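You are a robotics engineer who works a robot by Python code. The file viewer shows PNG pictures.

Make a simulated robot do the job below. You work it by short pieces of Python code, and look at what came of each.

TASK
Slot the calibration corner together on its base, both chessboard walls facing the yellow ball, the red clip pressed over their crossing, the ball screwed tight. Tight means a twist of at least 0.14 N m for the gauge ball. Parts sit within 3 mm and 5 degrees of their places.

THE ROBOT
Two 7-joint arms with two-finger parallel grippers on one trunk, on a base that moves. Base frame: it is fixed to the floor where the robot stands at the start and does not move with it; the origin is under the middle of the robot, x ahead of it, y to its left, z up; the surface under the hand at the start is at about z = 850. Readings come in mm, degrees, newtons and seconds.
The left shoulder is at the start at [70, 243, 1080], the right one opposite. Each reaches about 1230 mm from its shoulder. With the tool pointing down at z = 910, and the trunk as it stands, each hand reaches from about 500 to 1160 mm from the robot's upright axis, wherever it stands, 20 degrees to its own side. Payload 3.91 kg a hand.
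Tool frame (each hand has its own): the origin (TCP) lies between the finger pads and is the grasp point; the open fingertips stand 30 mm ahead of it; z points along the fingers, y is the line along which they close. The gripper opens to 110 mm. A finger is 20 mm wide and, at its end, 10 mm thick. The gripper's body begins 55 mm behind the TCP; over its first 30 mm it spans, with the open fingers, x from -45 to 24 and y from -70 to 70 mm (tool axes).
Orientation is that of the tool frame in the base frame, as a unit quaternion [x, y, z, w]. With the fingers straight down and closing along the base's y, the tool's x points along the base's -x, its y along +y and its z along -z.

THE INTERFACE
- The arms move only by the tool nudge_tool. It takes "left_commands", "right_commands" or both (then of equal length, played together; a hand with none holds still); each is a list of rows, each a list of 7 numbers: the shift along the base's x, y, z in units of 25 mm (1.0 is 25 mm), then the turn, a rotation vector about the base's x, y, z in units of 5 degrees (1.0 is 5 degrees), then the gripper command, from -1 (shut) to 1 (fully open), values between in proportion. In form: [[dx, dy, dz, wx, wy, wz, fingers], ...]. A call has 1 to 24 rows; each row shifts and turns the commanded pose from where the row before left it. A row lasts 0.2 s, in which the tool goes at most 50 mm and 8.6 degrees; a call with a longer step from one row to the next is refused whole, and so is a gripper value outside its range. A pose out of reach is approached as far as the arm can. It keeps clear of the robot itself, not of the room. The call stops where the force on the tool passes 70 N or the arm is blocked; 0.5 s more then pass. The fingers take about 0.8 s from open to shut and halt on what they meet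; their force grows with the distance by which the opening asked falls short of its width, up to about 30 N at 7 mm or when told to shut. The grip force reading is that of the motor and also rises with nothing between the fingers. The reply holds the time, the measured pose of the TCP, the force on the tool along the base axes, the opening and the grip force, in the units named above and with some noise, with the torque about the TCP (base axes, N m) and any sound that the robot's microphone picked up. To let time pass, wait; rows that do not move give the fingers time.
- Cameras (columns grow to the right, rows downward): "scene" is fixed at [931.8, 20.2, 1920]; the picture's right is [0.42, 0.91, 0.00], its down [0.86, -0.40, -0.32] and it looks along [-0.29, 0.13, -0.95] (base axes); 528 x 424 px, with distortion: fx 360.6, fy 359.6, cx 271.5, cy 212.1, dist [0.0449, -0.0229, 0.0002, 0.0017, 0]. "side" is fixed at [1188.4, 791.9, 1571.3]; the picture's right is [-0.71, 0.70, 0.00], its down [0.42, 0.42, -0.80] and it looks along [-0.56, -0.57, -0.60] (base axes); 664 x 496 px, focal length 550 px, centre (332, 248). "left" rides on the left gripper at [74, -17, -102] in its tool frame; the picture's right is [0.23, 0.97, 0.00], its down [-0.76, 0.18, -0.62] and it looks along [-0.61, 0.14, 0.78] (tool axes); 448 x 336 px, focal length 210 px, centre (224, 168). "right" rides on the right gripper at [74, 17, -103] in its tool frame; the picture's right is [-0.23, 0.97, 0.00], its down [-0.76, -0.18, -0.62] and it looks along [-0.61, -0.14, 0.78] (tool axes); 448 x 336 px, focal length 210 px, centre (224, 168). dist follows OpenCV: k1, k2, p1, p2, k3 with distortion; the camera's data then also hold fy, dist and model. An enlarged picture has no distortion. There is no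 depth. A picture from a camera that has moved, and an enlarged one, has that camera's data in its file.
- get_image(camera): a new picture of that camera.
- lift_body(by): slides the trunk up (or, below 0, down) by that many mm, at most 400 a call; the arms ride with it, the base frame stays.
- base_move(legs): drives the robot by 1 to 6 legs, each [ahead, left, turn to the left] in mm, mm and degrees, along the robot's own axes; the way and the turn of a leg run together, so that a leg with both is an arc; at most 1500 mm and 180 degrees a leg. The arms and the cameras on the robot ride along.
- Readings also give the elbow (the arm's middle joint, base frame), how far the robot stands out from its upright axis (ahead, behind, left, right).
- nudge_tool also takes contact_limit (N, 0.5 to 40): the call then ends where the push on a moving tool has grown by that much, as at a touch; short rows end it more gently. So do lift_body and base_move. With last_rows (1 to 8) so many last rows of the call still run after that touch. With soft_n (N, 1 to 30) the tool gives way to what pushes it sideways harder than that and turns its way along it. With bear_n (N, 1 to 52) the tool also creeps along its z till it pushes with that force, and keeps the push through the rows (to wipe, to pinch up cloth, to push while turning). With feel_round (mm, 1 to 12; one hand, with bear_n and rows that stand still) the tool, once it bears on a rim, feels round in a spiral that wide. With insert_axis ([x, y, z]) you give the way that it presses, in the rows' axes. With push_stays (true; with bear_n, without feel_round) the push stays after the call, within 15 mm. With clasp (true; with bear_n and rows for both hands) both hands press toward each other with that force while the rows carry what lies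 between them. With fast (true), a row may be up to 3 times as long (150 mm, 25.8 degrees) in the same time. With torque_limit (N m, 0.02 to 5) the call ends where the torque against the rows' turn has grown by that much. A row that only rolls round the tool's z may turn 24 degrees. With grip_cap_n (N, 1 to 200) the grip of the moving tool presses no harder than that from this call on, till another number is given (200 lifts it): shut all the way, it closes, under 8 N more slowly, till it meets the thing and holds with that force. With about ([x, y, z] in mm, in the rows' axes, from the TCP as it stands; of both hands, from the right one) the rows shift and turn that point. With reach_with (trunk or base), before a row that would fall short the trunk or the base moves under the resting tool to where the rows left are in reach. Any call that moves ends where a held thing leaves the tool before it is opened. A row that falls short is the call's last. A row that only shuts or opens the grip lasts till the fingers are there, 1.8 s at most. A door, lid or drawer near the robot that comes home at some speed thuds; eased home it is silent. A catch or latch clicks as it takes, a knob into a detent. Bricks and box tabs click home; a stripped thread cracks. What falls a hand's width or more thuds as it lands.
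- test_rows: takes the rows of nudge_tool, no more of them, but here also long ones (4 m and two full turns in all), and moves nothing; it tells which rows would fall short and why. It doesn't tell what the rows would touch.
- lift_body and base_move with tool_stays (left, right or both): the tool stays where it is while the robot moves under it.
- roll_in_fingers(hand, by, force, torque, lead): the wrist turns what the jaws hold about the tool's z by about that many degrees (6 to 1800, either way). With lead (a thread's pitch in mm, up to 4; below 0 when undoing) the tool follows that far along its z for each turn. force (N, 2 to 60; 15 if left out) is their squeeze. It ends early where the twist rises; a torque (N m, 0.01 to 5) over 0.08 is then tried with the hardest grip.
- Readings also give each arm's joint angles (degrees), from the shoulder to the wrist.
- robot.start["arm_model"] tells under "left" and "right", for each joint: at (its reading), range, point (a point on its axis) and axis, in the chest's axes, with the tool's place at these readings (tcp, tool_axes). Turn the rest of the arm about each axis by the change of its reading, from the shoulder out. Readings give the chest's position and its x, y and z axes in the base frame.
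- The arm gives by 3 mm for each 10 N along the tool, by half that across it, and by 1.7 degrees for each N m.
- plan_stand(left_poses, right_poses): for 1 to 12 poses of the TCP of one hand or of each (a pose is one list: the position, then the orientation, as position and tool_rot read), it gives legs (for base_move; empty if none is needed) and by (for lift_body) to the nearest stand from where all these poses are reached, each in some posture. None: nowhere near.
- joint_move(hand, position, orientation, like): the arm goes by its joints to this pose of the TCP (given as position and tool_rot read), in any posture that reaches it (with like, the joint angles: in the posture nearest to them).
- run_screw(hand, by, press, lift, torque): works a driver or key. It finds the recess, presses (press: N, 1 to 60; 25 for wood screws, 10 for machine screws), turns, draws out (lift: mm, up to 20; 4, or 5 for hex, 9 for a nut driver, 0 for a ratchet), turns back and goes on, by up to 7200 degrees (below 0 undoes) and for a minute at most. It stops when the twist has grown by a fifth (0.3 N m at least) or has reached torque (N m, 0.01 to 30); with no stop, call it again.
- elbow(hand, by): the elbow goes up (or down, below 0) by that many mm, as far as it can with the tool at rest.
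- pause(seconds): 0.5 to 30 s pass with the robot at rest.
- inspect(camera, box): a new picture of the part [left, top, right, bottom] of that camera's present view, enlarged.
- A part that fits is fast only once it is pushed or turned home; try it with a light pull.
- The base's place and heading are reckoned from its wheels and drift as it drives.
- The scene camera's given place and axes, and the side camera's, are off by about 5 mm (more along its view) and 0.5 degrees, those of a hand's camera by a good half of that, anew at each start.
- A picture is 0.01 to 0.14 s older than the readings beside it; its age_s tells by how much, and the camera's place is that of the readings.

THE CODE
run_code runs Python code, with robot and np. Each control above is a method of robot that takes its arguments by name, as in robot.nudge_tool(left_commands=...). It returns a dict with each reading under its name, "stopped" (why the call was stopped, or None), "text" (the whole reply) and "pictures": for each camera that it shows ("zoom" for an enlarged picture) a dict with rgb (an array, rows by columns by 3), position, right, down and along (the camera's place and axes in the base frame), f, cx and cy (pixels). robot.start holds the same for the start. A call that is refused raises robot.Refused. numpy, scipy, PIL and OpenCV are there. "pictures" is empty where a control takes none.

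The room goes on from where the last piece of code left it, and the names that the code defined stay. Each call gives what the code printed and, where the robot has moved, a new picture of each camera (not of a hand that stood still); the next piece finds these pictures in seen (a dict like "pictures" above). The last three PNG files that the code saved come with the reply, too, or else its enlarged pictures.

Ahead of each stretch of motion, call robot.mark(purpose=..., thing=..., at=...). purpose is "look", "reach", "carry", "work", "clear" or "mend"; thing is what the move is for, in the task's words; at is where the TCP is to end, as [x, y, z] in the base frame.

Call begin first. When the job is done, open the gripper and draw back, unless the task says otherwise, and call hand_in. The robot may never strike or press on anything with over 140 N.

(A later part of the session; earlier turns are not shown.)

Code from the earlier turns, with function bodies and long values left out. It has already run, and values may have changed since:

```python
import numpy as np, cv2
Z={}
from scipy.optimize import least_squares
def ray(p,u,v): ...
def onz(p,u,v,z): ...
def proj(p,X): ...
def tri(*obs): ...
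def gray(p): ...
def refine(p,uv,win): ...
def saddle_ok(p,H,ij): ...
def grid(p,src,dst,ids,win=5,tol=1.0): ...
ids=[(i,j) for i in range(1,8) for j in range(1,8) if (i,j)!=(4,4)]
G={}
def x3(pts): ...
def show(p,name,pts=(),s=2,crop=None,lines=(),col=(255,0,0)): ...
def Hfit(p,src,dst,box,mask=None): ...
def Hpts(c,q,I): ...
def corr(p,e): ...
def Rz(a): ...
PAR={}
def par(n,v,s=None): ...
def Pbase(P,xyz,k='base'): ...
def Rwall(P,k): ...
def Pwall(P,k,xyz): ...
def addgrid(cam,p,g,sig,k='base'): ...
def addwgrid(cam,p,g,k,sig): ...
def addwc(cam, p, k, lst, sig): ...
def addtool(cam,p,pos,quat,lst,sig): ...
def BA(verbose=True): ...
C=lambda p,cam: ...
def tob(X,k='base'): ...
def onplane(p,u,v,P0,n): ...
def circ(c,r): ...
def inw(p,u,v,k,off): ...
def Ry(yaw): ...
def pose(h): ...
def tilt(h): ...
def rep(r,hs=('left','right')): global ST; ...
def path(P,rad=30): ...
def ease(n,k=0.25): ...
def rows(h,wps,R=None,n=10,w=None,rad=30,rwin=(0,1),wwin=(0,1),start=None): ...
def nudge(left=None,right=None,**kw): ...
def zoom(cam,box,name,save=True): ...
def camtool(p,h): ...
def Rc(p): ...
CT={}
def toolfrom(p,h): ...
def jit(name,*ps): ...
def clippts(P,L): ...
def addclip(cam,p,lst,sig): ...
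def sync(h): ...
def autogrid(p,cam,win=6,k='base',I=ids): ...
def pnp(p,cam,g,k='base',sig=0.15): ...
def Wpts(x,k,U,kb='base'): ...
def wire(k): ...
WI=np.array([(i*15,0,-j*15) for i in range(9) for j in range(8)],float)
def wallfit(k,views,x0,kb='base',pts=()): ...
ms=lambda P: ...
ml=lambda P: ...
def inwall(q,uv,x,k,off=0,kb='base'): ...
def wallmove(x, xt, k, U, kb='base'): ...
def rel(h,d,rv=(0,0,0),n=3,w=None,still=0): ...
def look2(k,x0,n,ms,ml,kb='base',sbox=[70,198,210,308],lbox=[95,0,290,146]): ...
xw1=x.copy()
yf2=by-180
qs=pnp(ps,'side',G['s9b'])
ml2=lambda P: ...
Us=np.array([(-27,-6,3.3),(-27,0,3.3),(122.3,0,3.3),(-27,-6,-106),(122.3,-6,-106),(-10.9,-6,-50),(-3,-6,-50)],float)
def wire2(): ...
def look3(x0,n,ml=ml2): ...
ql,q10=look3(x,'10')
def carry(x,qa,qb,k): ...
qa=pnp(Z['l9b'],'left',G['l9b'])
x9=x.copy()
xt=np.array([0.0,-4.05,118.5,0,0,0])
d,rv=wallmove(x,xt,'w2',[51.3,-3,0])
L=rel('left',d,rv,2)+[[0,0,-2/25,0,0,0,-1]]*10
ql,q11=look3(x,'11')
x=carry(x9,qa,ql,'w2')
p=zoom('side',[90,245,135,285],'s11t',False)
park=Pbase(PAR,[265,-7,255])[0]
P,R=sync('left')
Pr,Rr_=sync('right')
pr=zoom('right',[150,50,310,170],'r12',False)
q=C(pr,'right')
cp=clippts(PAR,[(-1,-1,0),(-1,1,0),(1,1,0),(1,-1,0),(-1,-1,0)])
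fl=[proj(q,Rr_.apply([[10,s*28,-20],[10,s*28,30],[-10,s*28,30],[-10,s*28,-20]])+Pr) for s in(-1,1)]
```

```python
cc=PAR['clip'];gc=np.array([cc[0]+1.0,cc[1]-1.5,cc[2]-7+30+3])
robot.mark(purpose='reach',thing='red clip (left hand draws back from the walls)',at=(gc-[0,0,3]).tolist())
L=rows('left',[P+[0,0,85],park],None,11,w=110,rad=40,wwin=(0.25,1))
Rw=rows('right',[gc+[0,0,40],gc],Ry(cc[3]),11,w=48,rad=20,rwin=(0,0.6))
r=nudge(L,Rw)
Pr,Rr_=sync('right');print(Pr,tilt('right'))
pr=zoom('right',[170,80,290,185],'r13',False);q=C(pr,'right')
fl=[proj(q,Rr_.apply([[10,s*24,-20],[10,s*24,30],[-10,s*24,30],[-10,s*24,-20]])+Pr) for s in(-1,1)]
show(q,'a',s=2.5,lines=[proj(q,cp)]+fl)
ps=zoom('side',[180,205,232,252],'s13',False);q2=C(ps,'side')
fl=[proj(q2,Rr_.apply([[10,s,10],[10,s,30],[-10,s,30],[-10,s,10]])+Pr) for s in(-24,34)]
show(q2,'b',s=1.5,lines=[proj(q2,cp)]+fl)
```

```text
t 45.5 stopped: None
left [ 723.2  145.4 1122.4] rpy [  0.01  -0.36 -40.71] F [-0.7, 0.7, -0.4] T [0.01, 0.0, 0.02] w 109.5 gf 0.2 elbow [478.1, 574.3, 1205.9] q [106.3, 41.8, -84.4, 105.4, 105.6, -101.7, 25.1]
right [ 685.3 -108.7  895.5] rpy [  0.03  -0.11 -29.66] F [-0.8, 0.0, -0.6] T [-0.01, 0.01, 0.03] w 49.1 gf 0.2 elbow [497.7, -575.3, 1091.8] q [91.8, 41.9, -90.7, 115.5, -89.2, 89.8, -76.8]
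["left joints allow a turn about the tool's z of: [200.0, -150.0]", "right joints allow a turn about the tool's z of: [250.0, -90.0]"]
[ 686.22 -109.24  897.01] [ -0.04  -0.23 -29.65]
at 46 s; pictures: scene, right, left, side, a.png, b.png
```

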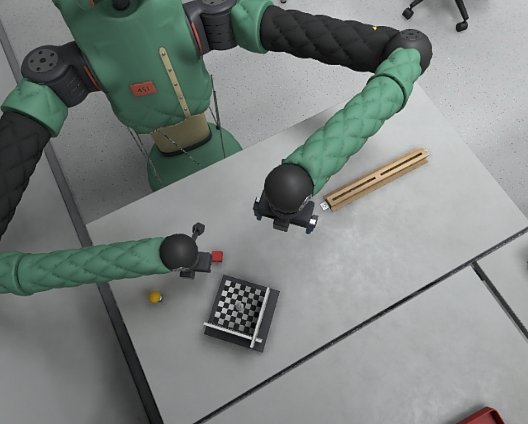

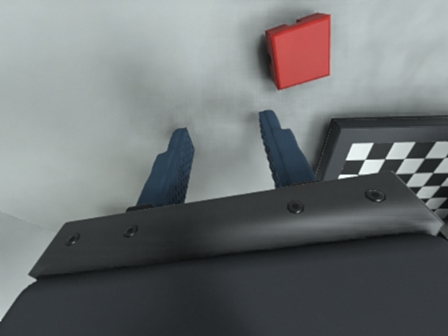

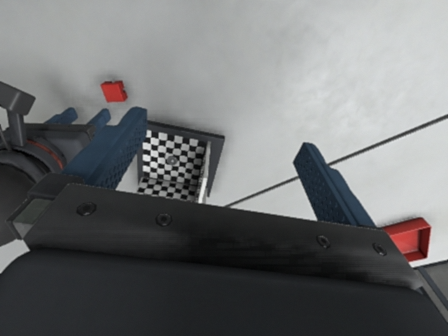

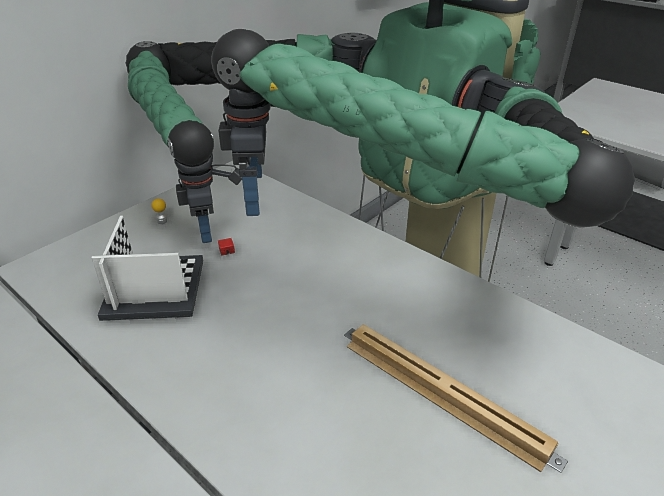

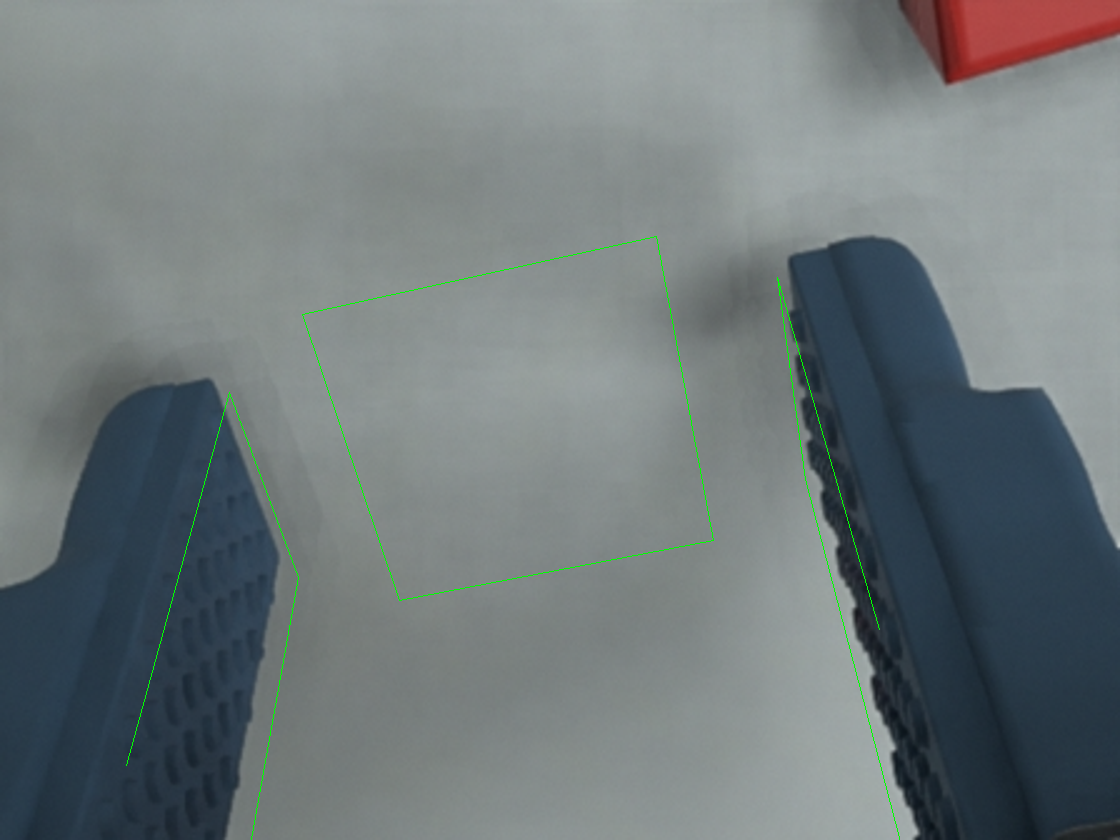

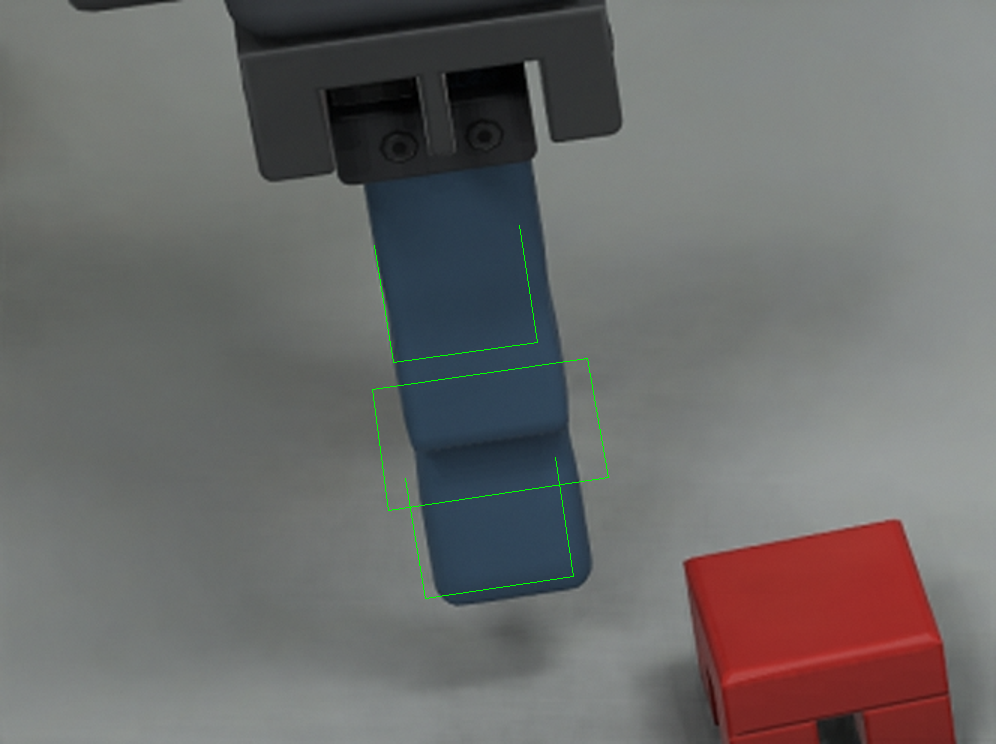

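```python
print(r['text'][-400:])
pr=zoom('right',[240,0,360,100],'r14',False);show(pr,'a',s=2)
ps=zoom('side',[208,232,244,260],'s14',False);show(ps,'b',s=1)
pc=zoom('scene',[202,245,232,269],'c14',False);show(pc,'c',s=1)
pb=zoom('side',[140,192,182,228],'s14b',False)
def blob(p,kind):
    a=p['rgb'].astype(float)
    m=(a[...,0]-a[...,2]>45)&(a[...,1]>a[...,0]*0.55) if kind=='y' else (a[...,0]-a[...,1]>40)&(a[...,1]<a[...,0]*0.55)
    yy,xx=np.nonzero(m);return np.array([xx.mean()+.5,yy.mean()+.5,np.sqrt(len(xx)/np.pi)])
print('ball before/after',blob(Z['sd_ball2'],'y'),blob(pb,'y'))
p=zoom('scene',[195,255,295,355],'c14b',False);G['c14']=autogrid(p,'scene',4);qc=pnp(p,'scene',G['c14'])
```

```text
[497.7, -575.3, 1091.8]
left joints allow a turn about the tool's z of: [200.0, -150.0]
right joints allow a turn about the tool's z of: [250.0, -90.0]
trunk travel left (down, up): [-525.0, 415.0]
robot x, y, heading: [0.8, -3.3, -0.0]
stands out: [781.0, 270.0, 659.0, 654.0]
chest position: [10.1, 0.5, 1081.3]
chest axes: [[0.9999, 0.0001, -0.01], [-0.0001, 1.0, -0.0001], [0.01, 0.0001, 0.9999]]
ball before/after [300.75 184.17  98.62] [300.39 184.34  98.35]
grid n 41 of 41 rms 0.064
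pnp scene [-0.01 -0.06 -0.15  0.   -0.   -0.  ] rms 0.068
at 46 s; pictures: a.png, b.png, c.png
```

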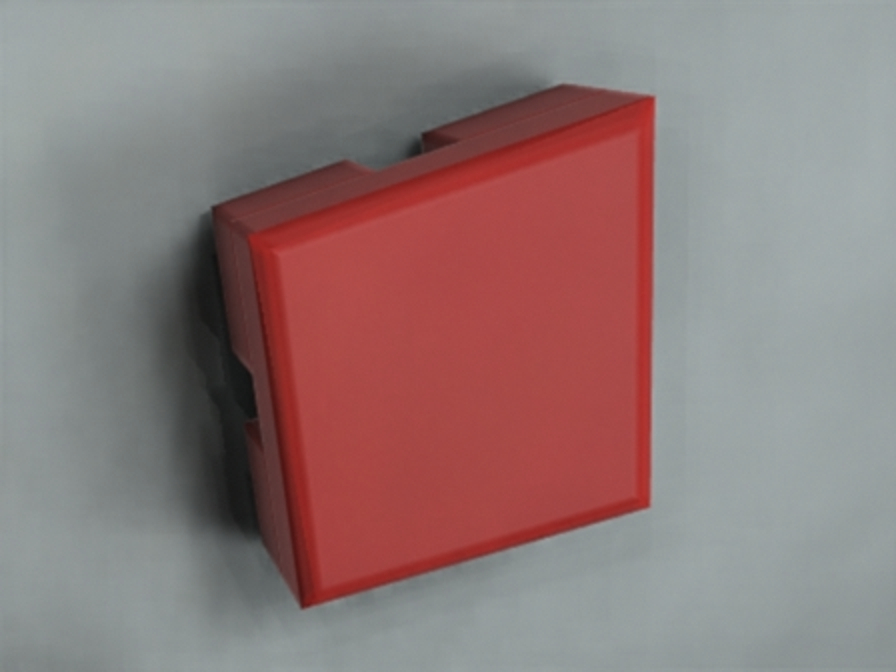

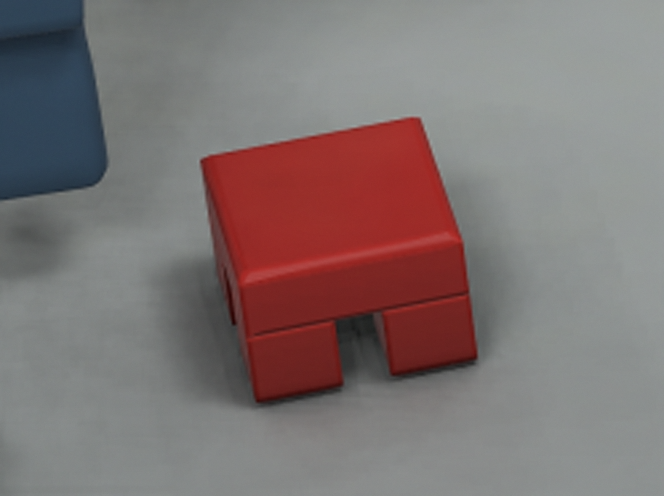

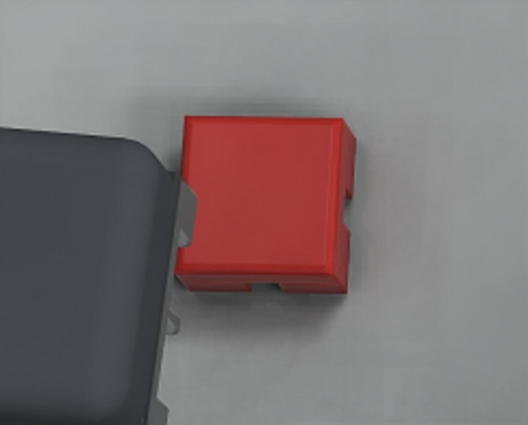

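```python
def fitclip(obs,x0):
    def pts(x,L): L=np.array(L,float);return np.c_[L[:,:2]*15,L[:,2]]@Rz(x[3]).T+x[:3]
    r=least_squares(lambda x:np.concatenate([(proj(q,pts(x,np.array(L)[:,:3]))-np.array(L)[:,3:]).ravel() for q,L in obs]),x0)
    print('clip',r.x,'rms',np.sqrt((r.fun**2).mean()));return r.x
oS=(C(Z['s14'],'side'),[(-1,-1,0,418,116),(-1,1,0,463,238),(1,1,0,241,281),(1,-1,0,200,158),(1,1,-19.8,256,404),(-1,1,-19.8,479,361)])
oC=(C(Z['c14'],'scene'),[(-1,-1,0,184,115),(-1,1,0,344,118),(1,1,0,335,275),(1,-1,0,175,273),(1,1,-19.8,348,294),(-1,1,-19.8,357,139)])
oR=(C(Z['r14'],'right'),[(-1,-1,0,248/2,235/2),(-1,1,0,656/2,95/2),(1,1,0,651/2,507/2),(1,-1,0,302/2,609/2),(-1,-1,-19.8,211/2,207/2),(-1,1,-19.8,565/2,84/2)])
c1=fitclip([oS,oC],[670,-55,869,-25]);c2=fitclip([oR],c1)
# fingertip centre: inner tip corners in the hand camera, outer tip edge in the side camera
q=C(Z['r13'],'right');q2=C(Z['s13'],'side')
def ft(e):
    T=lambda U:Rr_.apply(np.array(U,float)+e)+Pr
    a=(proj(q,T([(10,-25.1,30),(-10,-25.1,30),(10,25.1,30)]))-np.array([(212,380),(279,552),(789,258)])/2.5).ravel()
    b=(proj(q2,T([(10,34,30),(-10,34,30)]))-np.array([(596,587),(440,609)])/1.5).ravel()
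    return np.r_[a,b*.5]
r_=least_squares(ft,np.zeros(3));print(r_.x,r_.fun)
```

```text
clip [676.31 -44.31 869.62 -25.32] rms 1.2236629585055574
clip [677.41 -44.21 869.89 -25.64] rms 0.458420372468584
[ 1.38 -0.11  1.49] [ 0.59 -2.74  1.73  2.86 -1.66 -2.51 -3.49 -1.19 -1.01 -1.31]
at 46 s; pictures: none, as the robot has not moved
```

```python
CT['right']=(np.array([72.6,17.1,-104.5]),CT['right'][1])
Pr,Rr_=sync('right');print(Pr)
gc=np.array([c2[0]-0.3,c2[1],869.7-7+30]);cyaw=-25.5
robot.mark(purpose='mend',thing='red clip, found 6 cm from its first place',at=gc.tolist())
Rw=rows('right',[np.r_[Pr[:2],922],np.r_[gc[:2],922],gc+[0,0,1.5]],Ry(cyaw),9,w=52,rad=12,rwin=(0.1,0.7))
r=nudge(right=Rw)
Pr,Rr_=sync('right');print(Pr,tilt('right'))
pr=zoom('right',[170,80,290,185],'r15',False);show(pr,'a',s=2.5)
ps=zoom('side',[200,215,252,262],'s15',False);show(ps,'b',s=1.5)
```

```text
[ 684.96 -108.64  895.5 ]
t 48.0 stopped: None
right [675.5 -42.4 894.4] rpy [ -0.05   0.22 -25.29] F [-0.2, 0.1, 0.7] T [0.02, -0.05, 0.02] w 51.9 gf 0.2 elbow [531.8, -523.8, 1091.2] q [91.3, 35.4, -90.5, 114.2, -89.3, 89.6, -75.9]
["right joints allow a turn about the tool's z of: [250.0, -90.0]"]
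[675.41 -43.88 892.81] [ -0.03   0.16 -25.47]
at 48 s; pictures: scene, right, side, a.png, b.png
```

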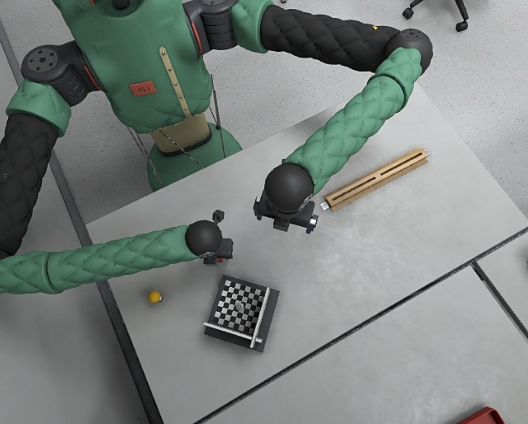

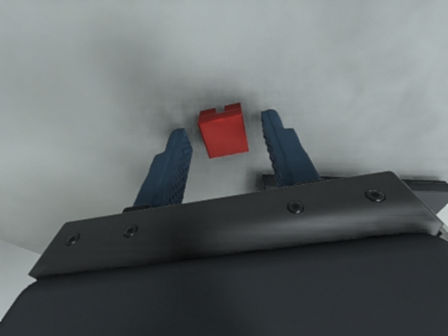

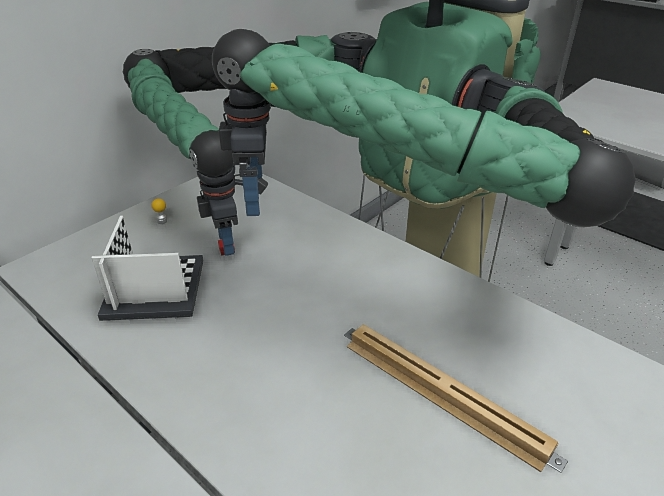

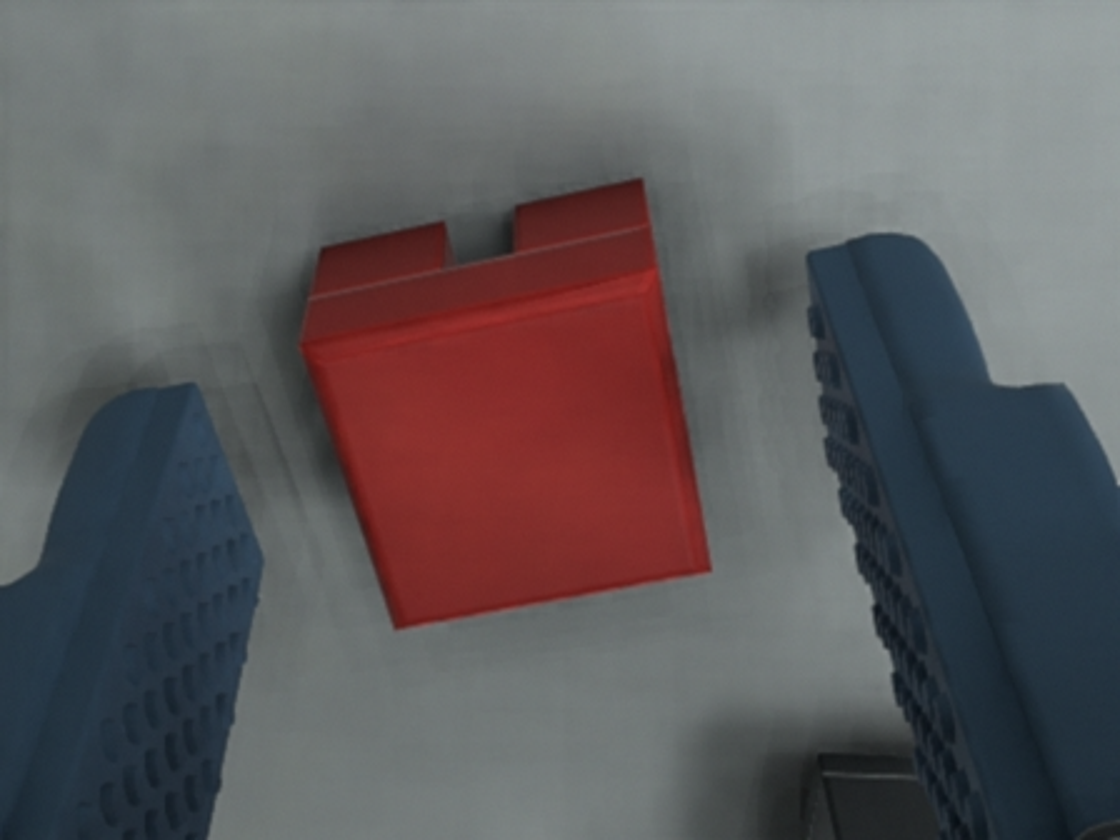

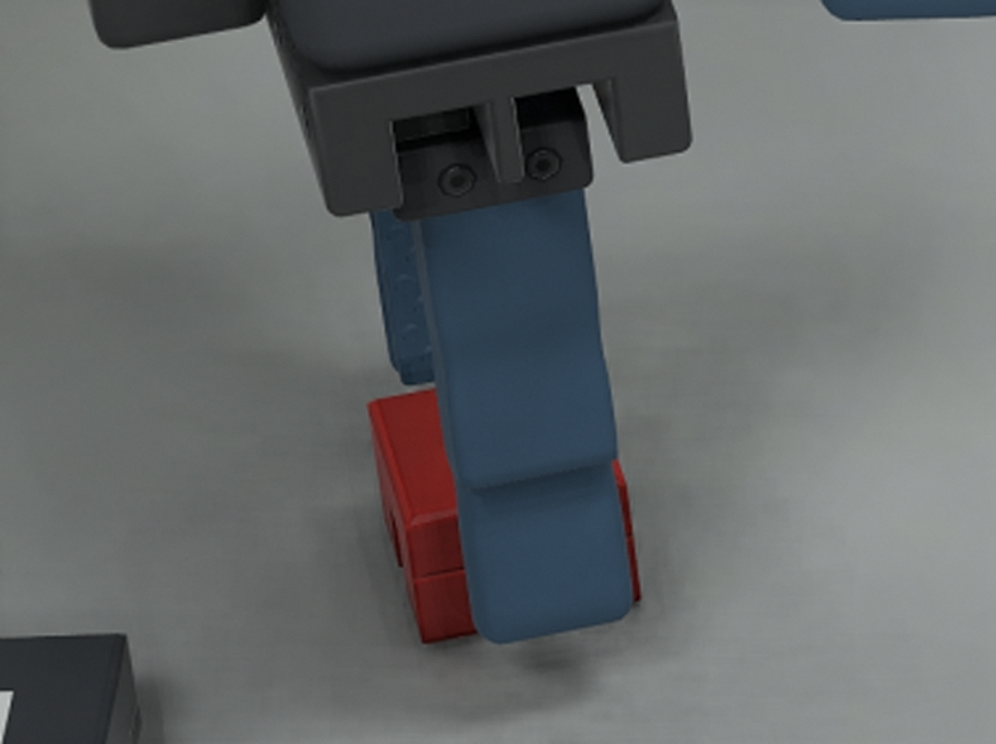

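```python
q=C(Z['r15'],'right');q2=C(Z['s15'],'side')
oR=(q,[(-1,-1,0,300/2.5,347/2.5),(-1,1,0,657/2.5,268/2.5),(1,1,0,712/2.5,571/2.5),(1,-1,0,395/2.5,630/2.5),(-1,-1,-19.8,321/2.5,247/2.5),(-1,1,-19.8,643/2.5,177/2.5)])
c3=fitclip([oR],c2);print('in tool',Rr_.inv().apply(c3[:3]-Pr))
def ft(e):
    T=lambda U:Rr_.apply(np.array(U,float)+e)+Pr
    a=(proj(q,T([(10,-26.6,30),(-10,-26.6,30),(10,26.6,30)]))-np.array([(194,383),(263,558),(807,253)])/2.5).ravel()
    b=(proj(q2,T([(10,35.5,30),(-10,35.5,30),(-10,-26.6,30)]))-np.array([(636,617),(483,646),(402,385)])/1.5).ravel()
    return np.r_[a,b*.5]
r_=least_squares(ft,np.zeros(3));print(r_.x,r_.fun)
print('side-cam clip in tool',Rr_.inv().apply(c1[:3]-Pr)-r_.x)
```

```text
clip [676.54 -45.05 868.41 -25.5 ] rms 0.3468643492962788
in tool [-1.59 -0.55 24.39]
[-0.07 -0.09 -0.25] [ 0.87 -1.75  1.72  2.45 -1.9  -1.23 -1.02 -0.83  0.21 -0.47 -0.14 -0.13]
side-cam clip in tool [-0.99  0.11 23.43]
at 48 s; pictures: none, as the robot has not moved
```

```python
robot.mark(purpose='reach',thing='red clip',at=(Pr+[1,-0.7,-1.2]).tolist())
r=nudge(right=[[1.0/25,-0.7/25,-1.2/25,0,0,0,42/55-1],[0,0,0,0,0,0,-1]])
Pr,Rr_=sync('right');print(Pr,tilt('right'))
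pr=zoom('right',[170,80,290,185],'r16',False);show(pr,'a',s=2.5)
ps=zoom('side',[200,215,252,262],'s16',False);show(ps,'b',s=1.5)
```

```text
t 49.0 stopped: None
right [675.8 -43.4 893.4] rpy [ -0.19   0.31 -25.29] F [-0.2, -1.9, 0.6] T [-0.02, -0.01, -0.01] w 29.0 gf 29.7 elbow [531.8, -523.8, 1091.2] q [91.2, 35.4, -90.5, 114.1, -89.2, 89.7, -76.0]
["right joints allow a turn about the tool's z of: [250.0, -90.0]"]
[675.29 -43.55 893.63] [ -0.17   0.02 -25.39]
at 49 s; pictures: scene, right, side, a.png, b.png
```

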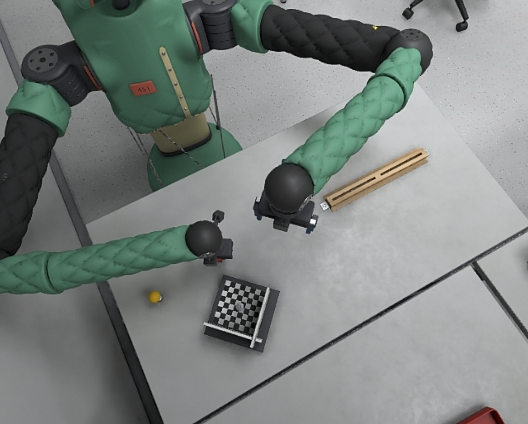

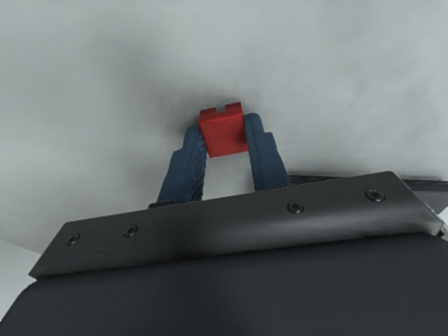

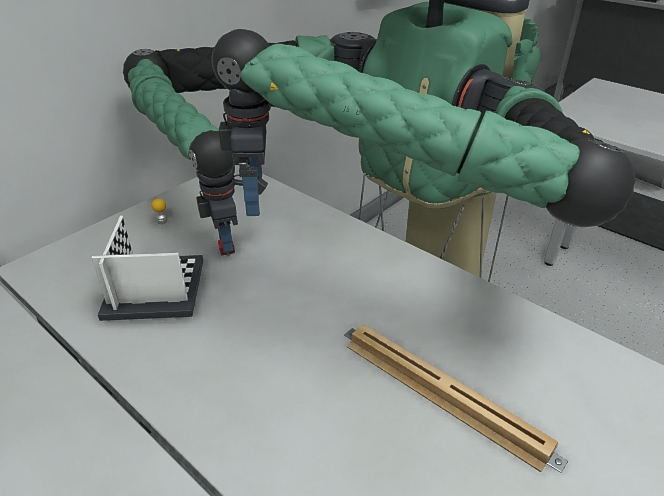

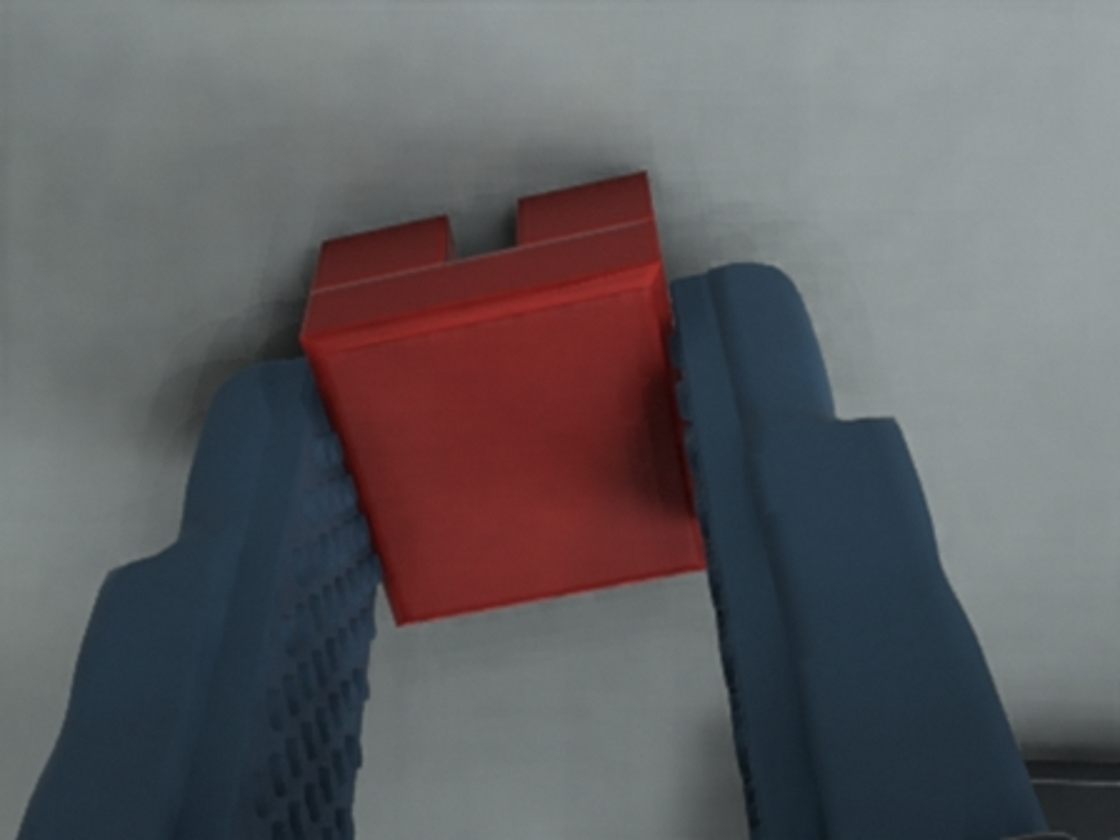

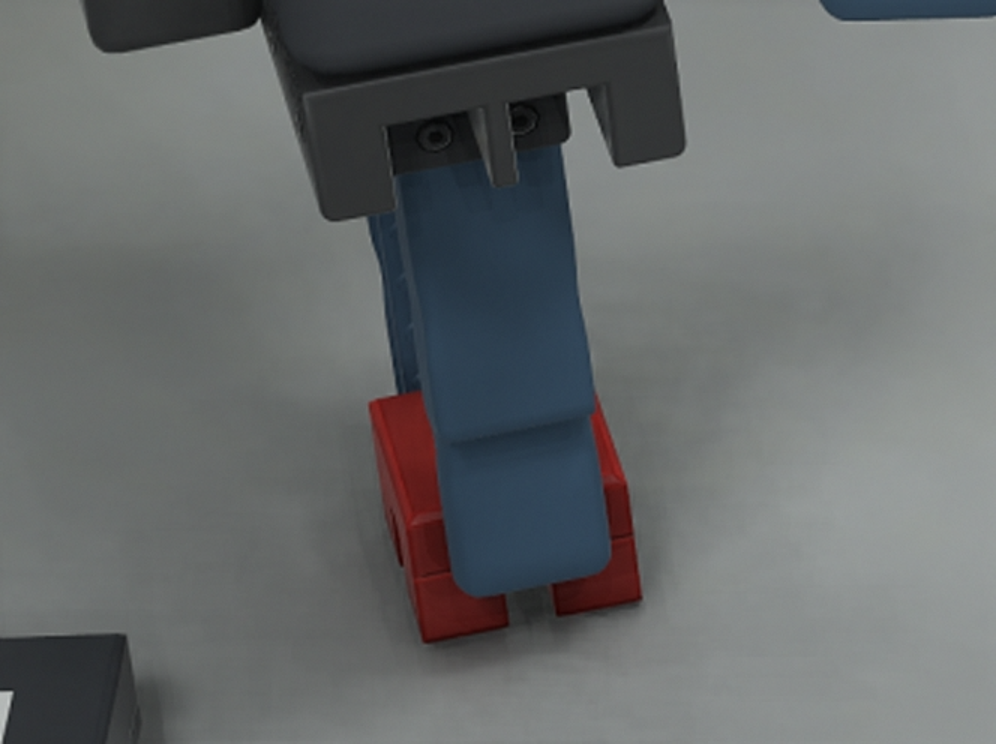

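```python
hc=Pbase(PAR,[-7.1,-7.3,162])[0]+Ry(yf2).apply([1.0,0,0]);print(hc)
robot.mark(purpose='carry',thing='red clip to the crossing of the walls',at=(hc-[0,0,19]).tolist())
Rw=rows('right',[Pr+[0,0,70],[810,-39,1056],hc+[0,0,26],hc],Ry(yf2),16,rad=[40,70,25],rwin=(0.1,0.8))
print(robot.test_rows(right_commands=Rw)['text'])
r=nudge(right=Rw)
Pr,Rr_=sync('right');print(Pr,tilt('right'))
pr=zoom('right',[130,0,350,165],'r17',False);show(pr,'a',s=3)
ps=zoom('side',[72,225,132,275],'s17',False);show(ps,'b',s=2)
pr=zoom('right',[180,70,280,165],'r17b',False);show(pr,'c',s=2.5)
```

```text
[ 931.15  -32.42 1029.53]
every row is in reach
t 53.2 stopped: None
right [ 935.4  -31.5 1029.1] rpy [  0.17   0.19 -40.86] F [-0.1, 0.0, -0.2] T [-0.02, 0.05, 0.0] w 29.0 gf 30.0 elbow [582.9, -395.5, 1157.4] q [98.3, 20.5, -87.1, 71.2, -84.9, 97.3, -87.9]
["right joints allow a turn about the tool's z of: [260.0, -80.0]"]
[ 933.74  -34.86 1028.21] [  0.11  -0.11 -40.93]
at 53 s; pictures: scene, right, side, a.png, b.png, c.png
```

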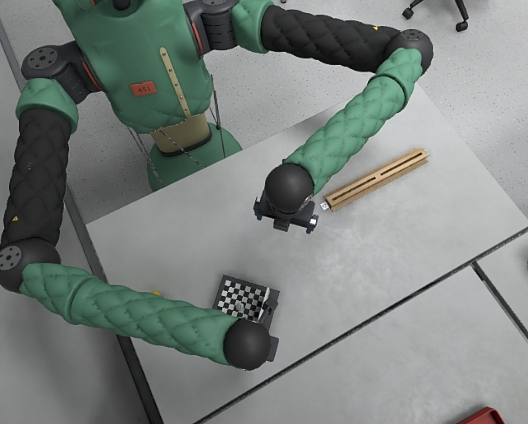

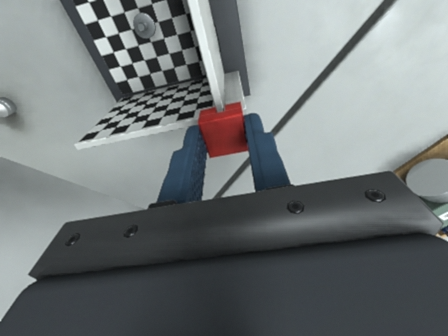

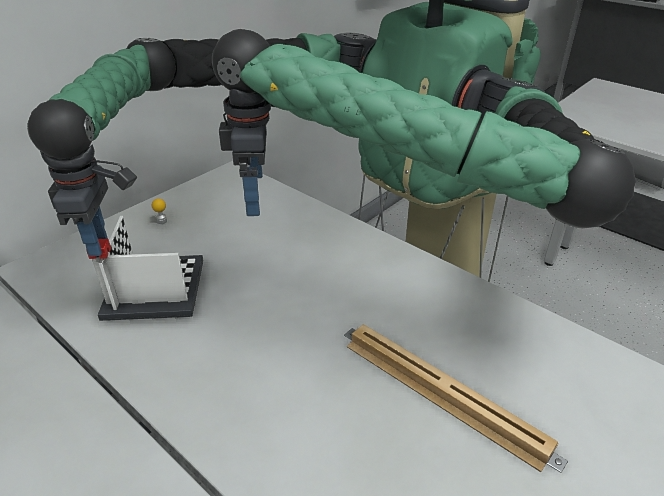

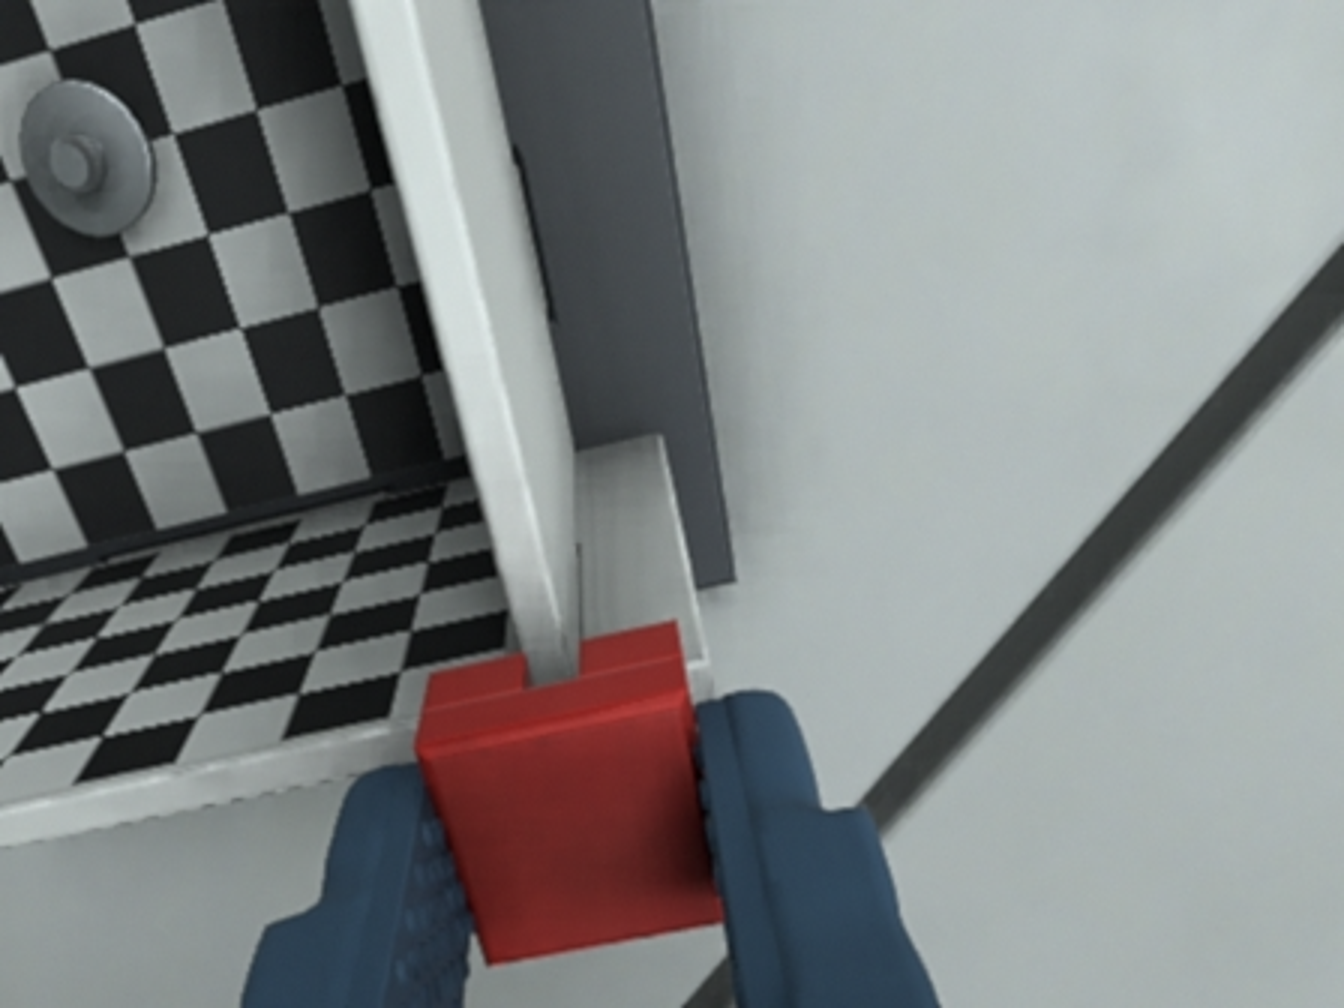

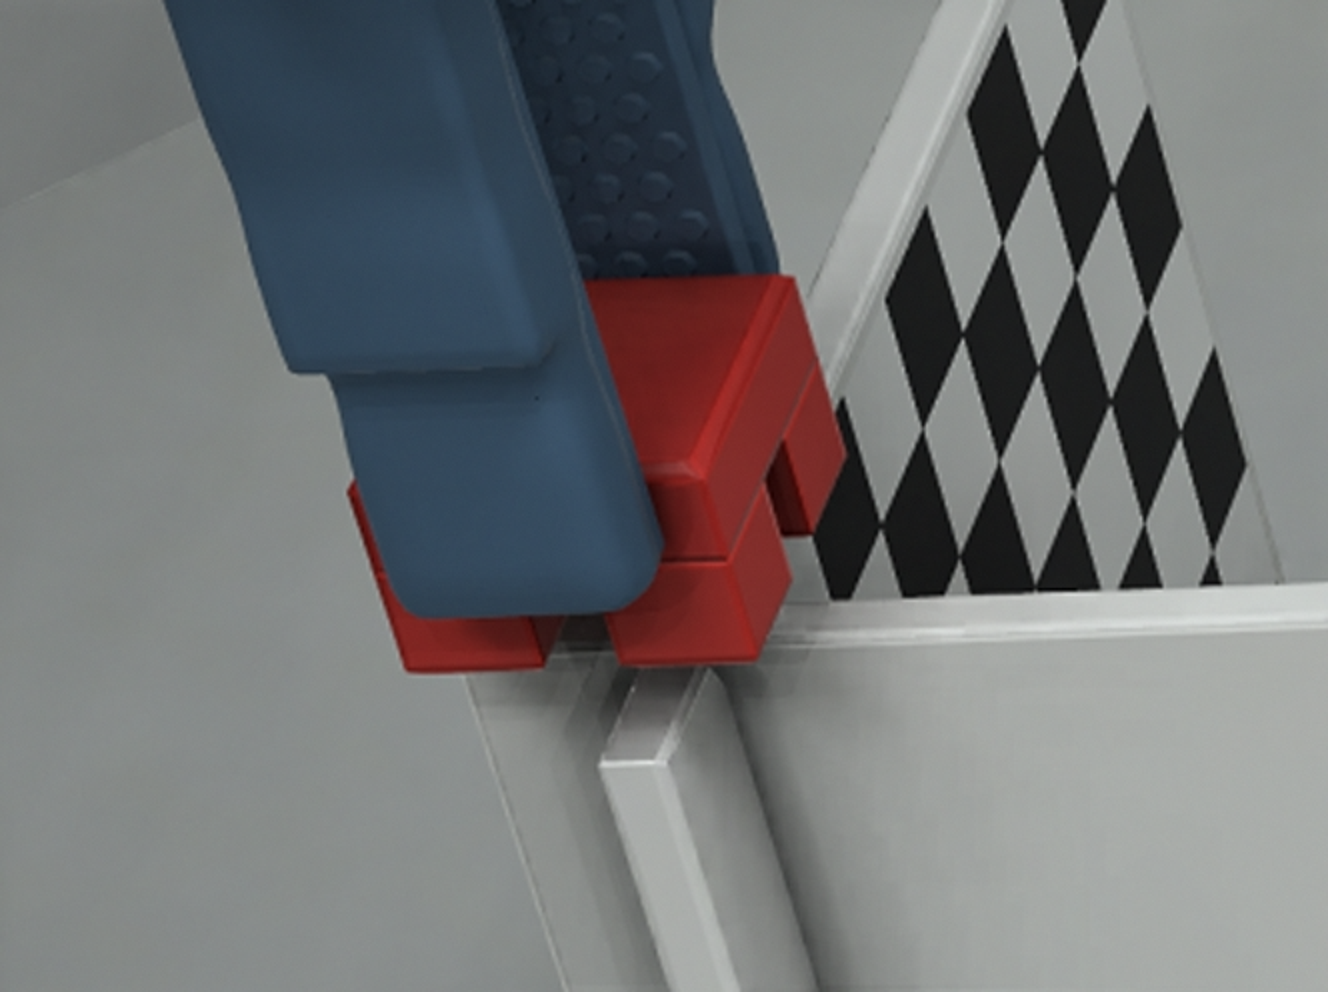

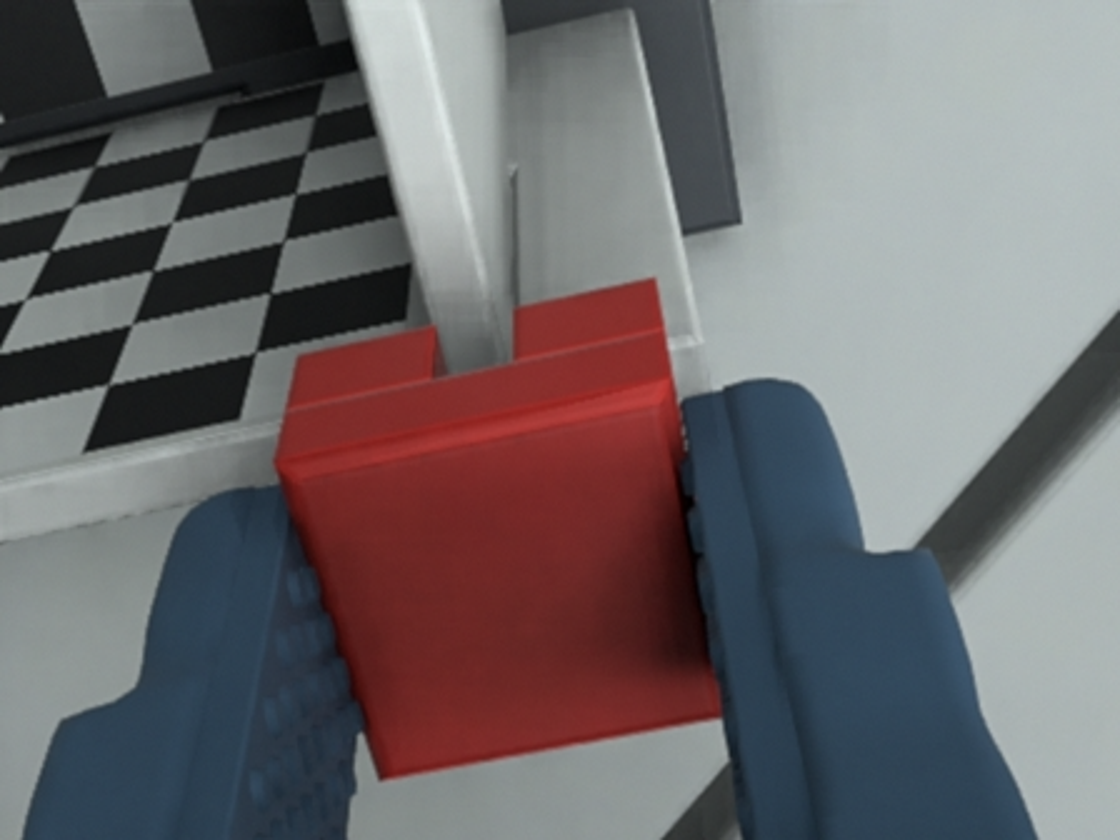

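```python
def samecam(p,q):
    o=dict(p)
    for k in('position','right','down','along'):o[k]=q[k]
    return o
pw=zoom('right',[55,0,255,150],'r17w',False);G['r17w']=autogrid(pw,'right',I=[ij for ij in ids if ij[1]>=1]);qr=pnp(pw,'right',G['r17w'])
print('wall1 from right cam');xw1b=wallfit('w1',[(qr,lambda P:P[:,0]>12)],xw1)
qb=samecam(Z['r17b'],qr);qa_=samecam(Z['r17'],qr);q2=samecam(Z['s17'],qs)
oR=(qb,[(-1,-1,0,275/2.5,464/2.5),(-1,1,0,671/2.5,377/2.5),(1,-1,0,381/2.5,779/2.5),(-1,-1,-19.8,297/2.5,355/2.5),(-1,1,-19.8,657/2.5,278/2.5)])
oS=(q2,[(-1,-1,0,795/2,276/2),(-1,1,0,706/2,477/2),(1,1,0,348/2,488/2),(1,1,-19.8,407/2,673/2),(-1,1,-19.8,756/2,662/2),(-1,-1,-19.8,847/2,456/2)])
for o in([oR],[oS],[oR,oS]):
    c=fitclip(o,[933,-34,1005,-41]);print('  board',tob(c[:3]),c[3]-yf2)
zt=PAR['base'][2]+110
print('w2 top edges (right cam)',[tob(onz(qb,u/2.5,v/2.5,zt))[0] for u,v in[(345,0),(432,300),(428,0),(492,300)]])
print('w2 top edges far',[tob(onz(qa_,u/3,v/3,zt))[0] for u,v in[(352,0),(418,0)]])
print('w1 top edges (right cam)',[tob(onz(qb,u/2.5,v/2.5,zt))[0] for u,v in[(0,484),(270,426),(0,541),(190,503)]])
print('w1 stub (side)',[tob(onz(q2,u/2,v/2,zt))[0] for u,v in[(600,765),(667,763)]])
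print('w2 edges (side)',[tob(onz(q2,u/2,v/2,zt))[0] for u,v in[(900,597),(900,636),(1300,583),(1300,622)]])
print('groove near (side)',[tob(onz(q2,u/2,v/2,c[2]-19.8))[0] for u,v in[(544,668),(622,666)]])
print('groove (right)',[tob(onz(qb,u/2.5,v/2.5,c[2]-19.8))[0] for u,v in[(436,325),(515,308)]])
```

```text
grid n 25 of 25 rms 0.06
pnp right [ 1.53 -0.33  0.01  0.07  0.06 -0.03] rms 0.063
wall1 from right cam
wall [ -4.55   1.13 106.21  -0.13  -0.06  -0.23] ncc [0.84]
clip [ 935.6   -34.29 1003.76  -41.  ] rms 0.533478029683559
  board [[-10.68  -8.81 136.23]] -0.034291530813106874
clip [ 934.2   -37.13 1003.3   -41.27] rms 0.860145825803064
  board [[-11.49  -5.74 135.76]] -0.3056108831166142
clip [ 935.2   -33.7  1005.61  -41.18] rms 1.1007334675466875
  board [[ -9.99  -8.99 138.07]] -0.21857882762837022
w2 top edges (right cam) [array([ 28.53,  -4.31, 110.  ]), array([  3.98,  -4.99, 110.  ]), array([ 27.11, -10.55, 110.  ]), array([  2.84,  -9.96, 110.  ])]
w2 top edges far [array([ 66.71,  -4.5 , 110.  ]), array([ 65.34, -10.52, 110.  ])]
w1 top edges (right cam) [array([ -3.95,  37.47, 110.  ]), array([ -3.99,  11.89, 110.  ]), array([ -9.39,  39.72, 110.  ]), array([ -9.61,  21.29, 110.  ])]
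w1 stub (side) [array([ -9.86, -27.19, 110.  ]), array([ -4.13, -27.26, 110.  ])]
w2 edges (side) [array([ 10.13,  -4.38, 110.  ]), array([ 11.55, -10.13, 110.  ]), array([ 45.07,  -4.46, 110.  ]), array([ 46.33, -10.22, 110.  ])]
groove near (side) [array([-13.49, -23.85, 118.27]), array([ -6.82, -23.97, 118.27])]
groove (right) [array([  5.  ,  -5.84, 118.27]), array([  4.96, -12.4 , 118.27])]
at 53 s; pictures: 139_zoom.png
```

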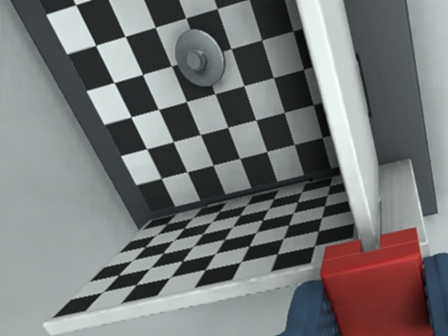

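```python
RB=Rz(PAR['base'][3]);c17=c.copy();qr17=qr
d=RB@np.array([3.1,1.7,-5.3])
r=nudge(right=rel('right',d,(0,0,0.15),3))
def cliplook(n):
    pw=zoom('right',[55,0,255,150],'r'+n,False);G['r'+n]=autogrid(pw,'right',I=[ij for ij in ids if ij[1]>=1]);q=pnp(pw,'right',G['r'+n])
    dR=Rc(q)*Rc(qr17).inv();X=dR.apply(c17[:3]-qr17['position'])+q['position']
    print('clip by hand cam',tob(X),'bottom',tob(dR.apply(c17[:3]-[0,0,19.8]-qr17['position'])+q['position']),'turn',np.degrees(dR.as_rotvec())@RB)
    ps=zoom('side',[72,225,132,275],'s'+n,False);q2=samecam(ps,qs)
    def cpt(L):
        L=np.array(L,float);return dR.apply(np.c_[L[:,:2]*15,L[:,2]]@Rz(c17[3]).T+c17[:3]-qr17['position'])+q['position']
    show(q2,'b',proj(q2,cpt(np.array(oS[1])[:,:3])),2)
    pr=zoom('right',[180,70,280,165],'r'+n+'b',False);qb=samecam(pr,q);show(qb,'c',proj(qb,cpt(np.array(oR[1])[:,:3])),2)
    return tob(X)[0]
cb=cliplook('18')
```

```text
t 54.3 stopped: None
right [ 931.1  -31.5 1022.6] rpy [  0.07   0.15 -40.86] F [-0.8, -0.6, -0.2] T [0.03, 0.0, -0.01] w 29.0 gf 29.5 elbow [584.2, -401.0, 1154.1] q [97.9, 21.0, -87.2, 72.5, -85.0, 96.9, -87.2]
["right joints allow a turn about the tool's z of: [260.0, -80.0]"]
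grid n 25 of 25 rms 0.061
pnp right [-0.19 -0.3  -0.45  0.06  0.05 -0.05] rms 0.061
clip by hand cam [[ -6.38  -5.2  131.99]] bottom [[ -6.34  -5.21 112.19]] turn [-0.02 -0.12  0.  ]
at 54 s; pictures: scene, right, side, b.png, c.png
```

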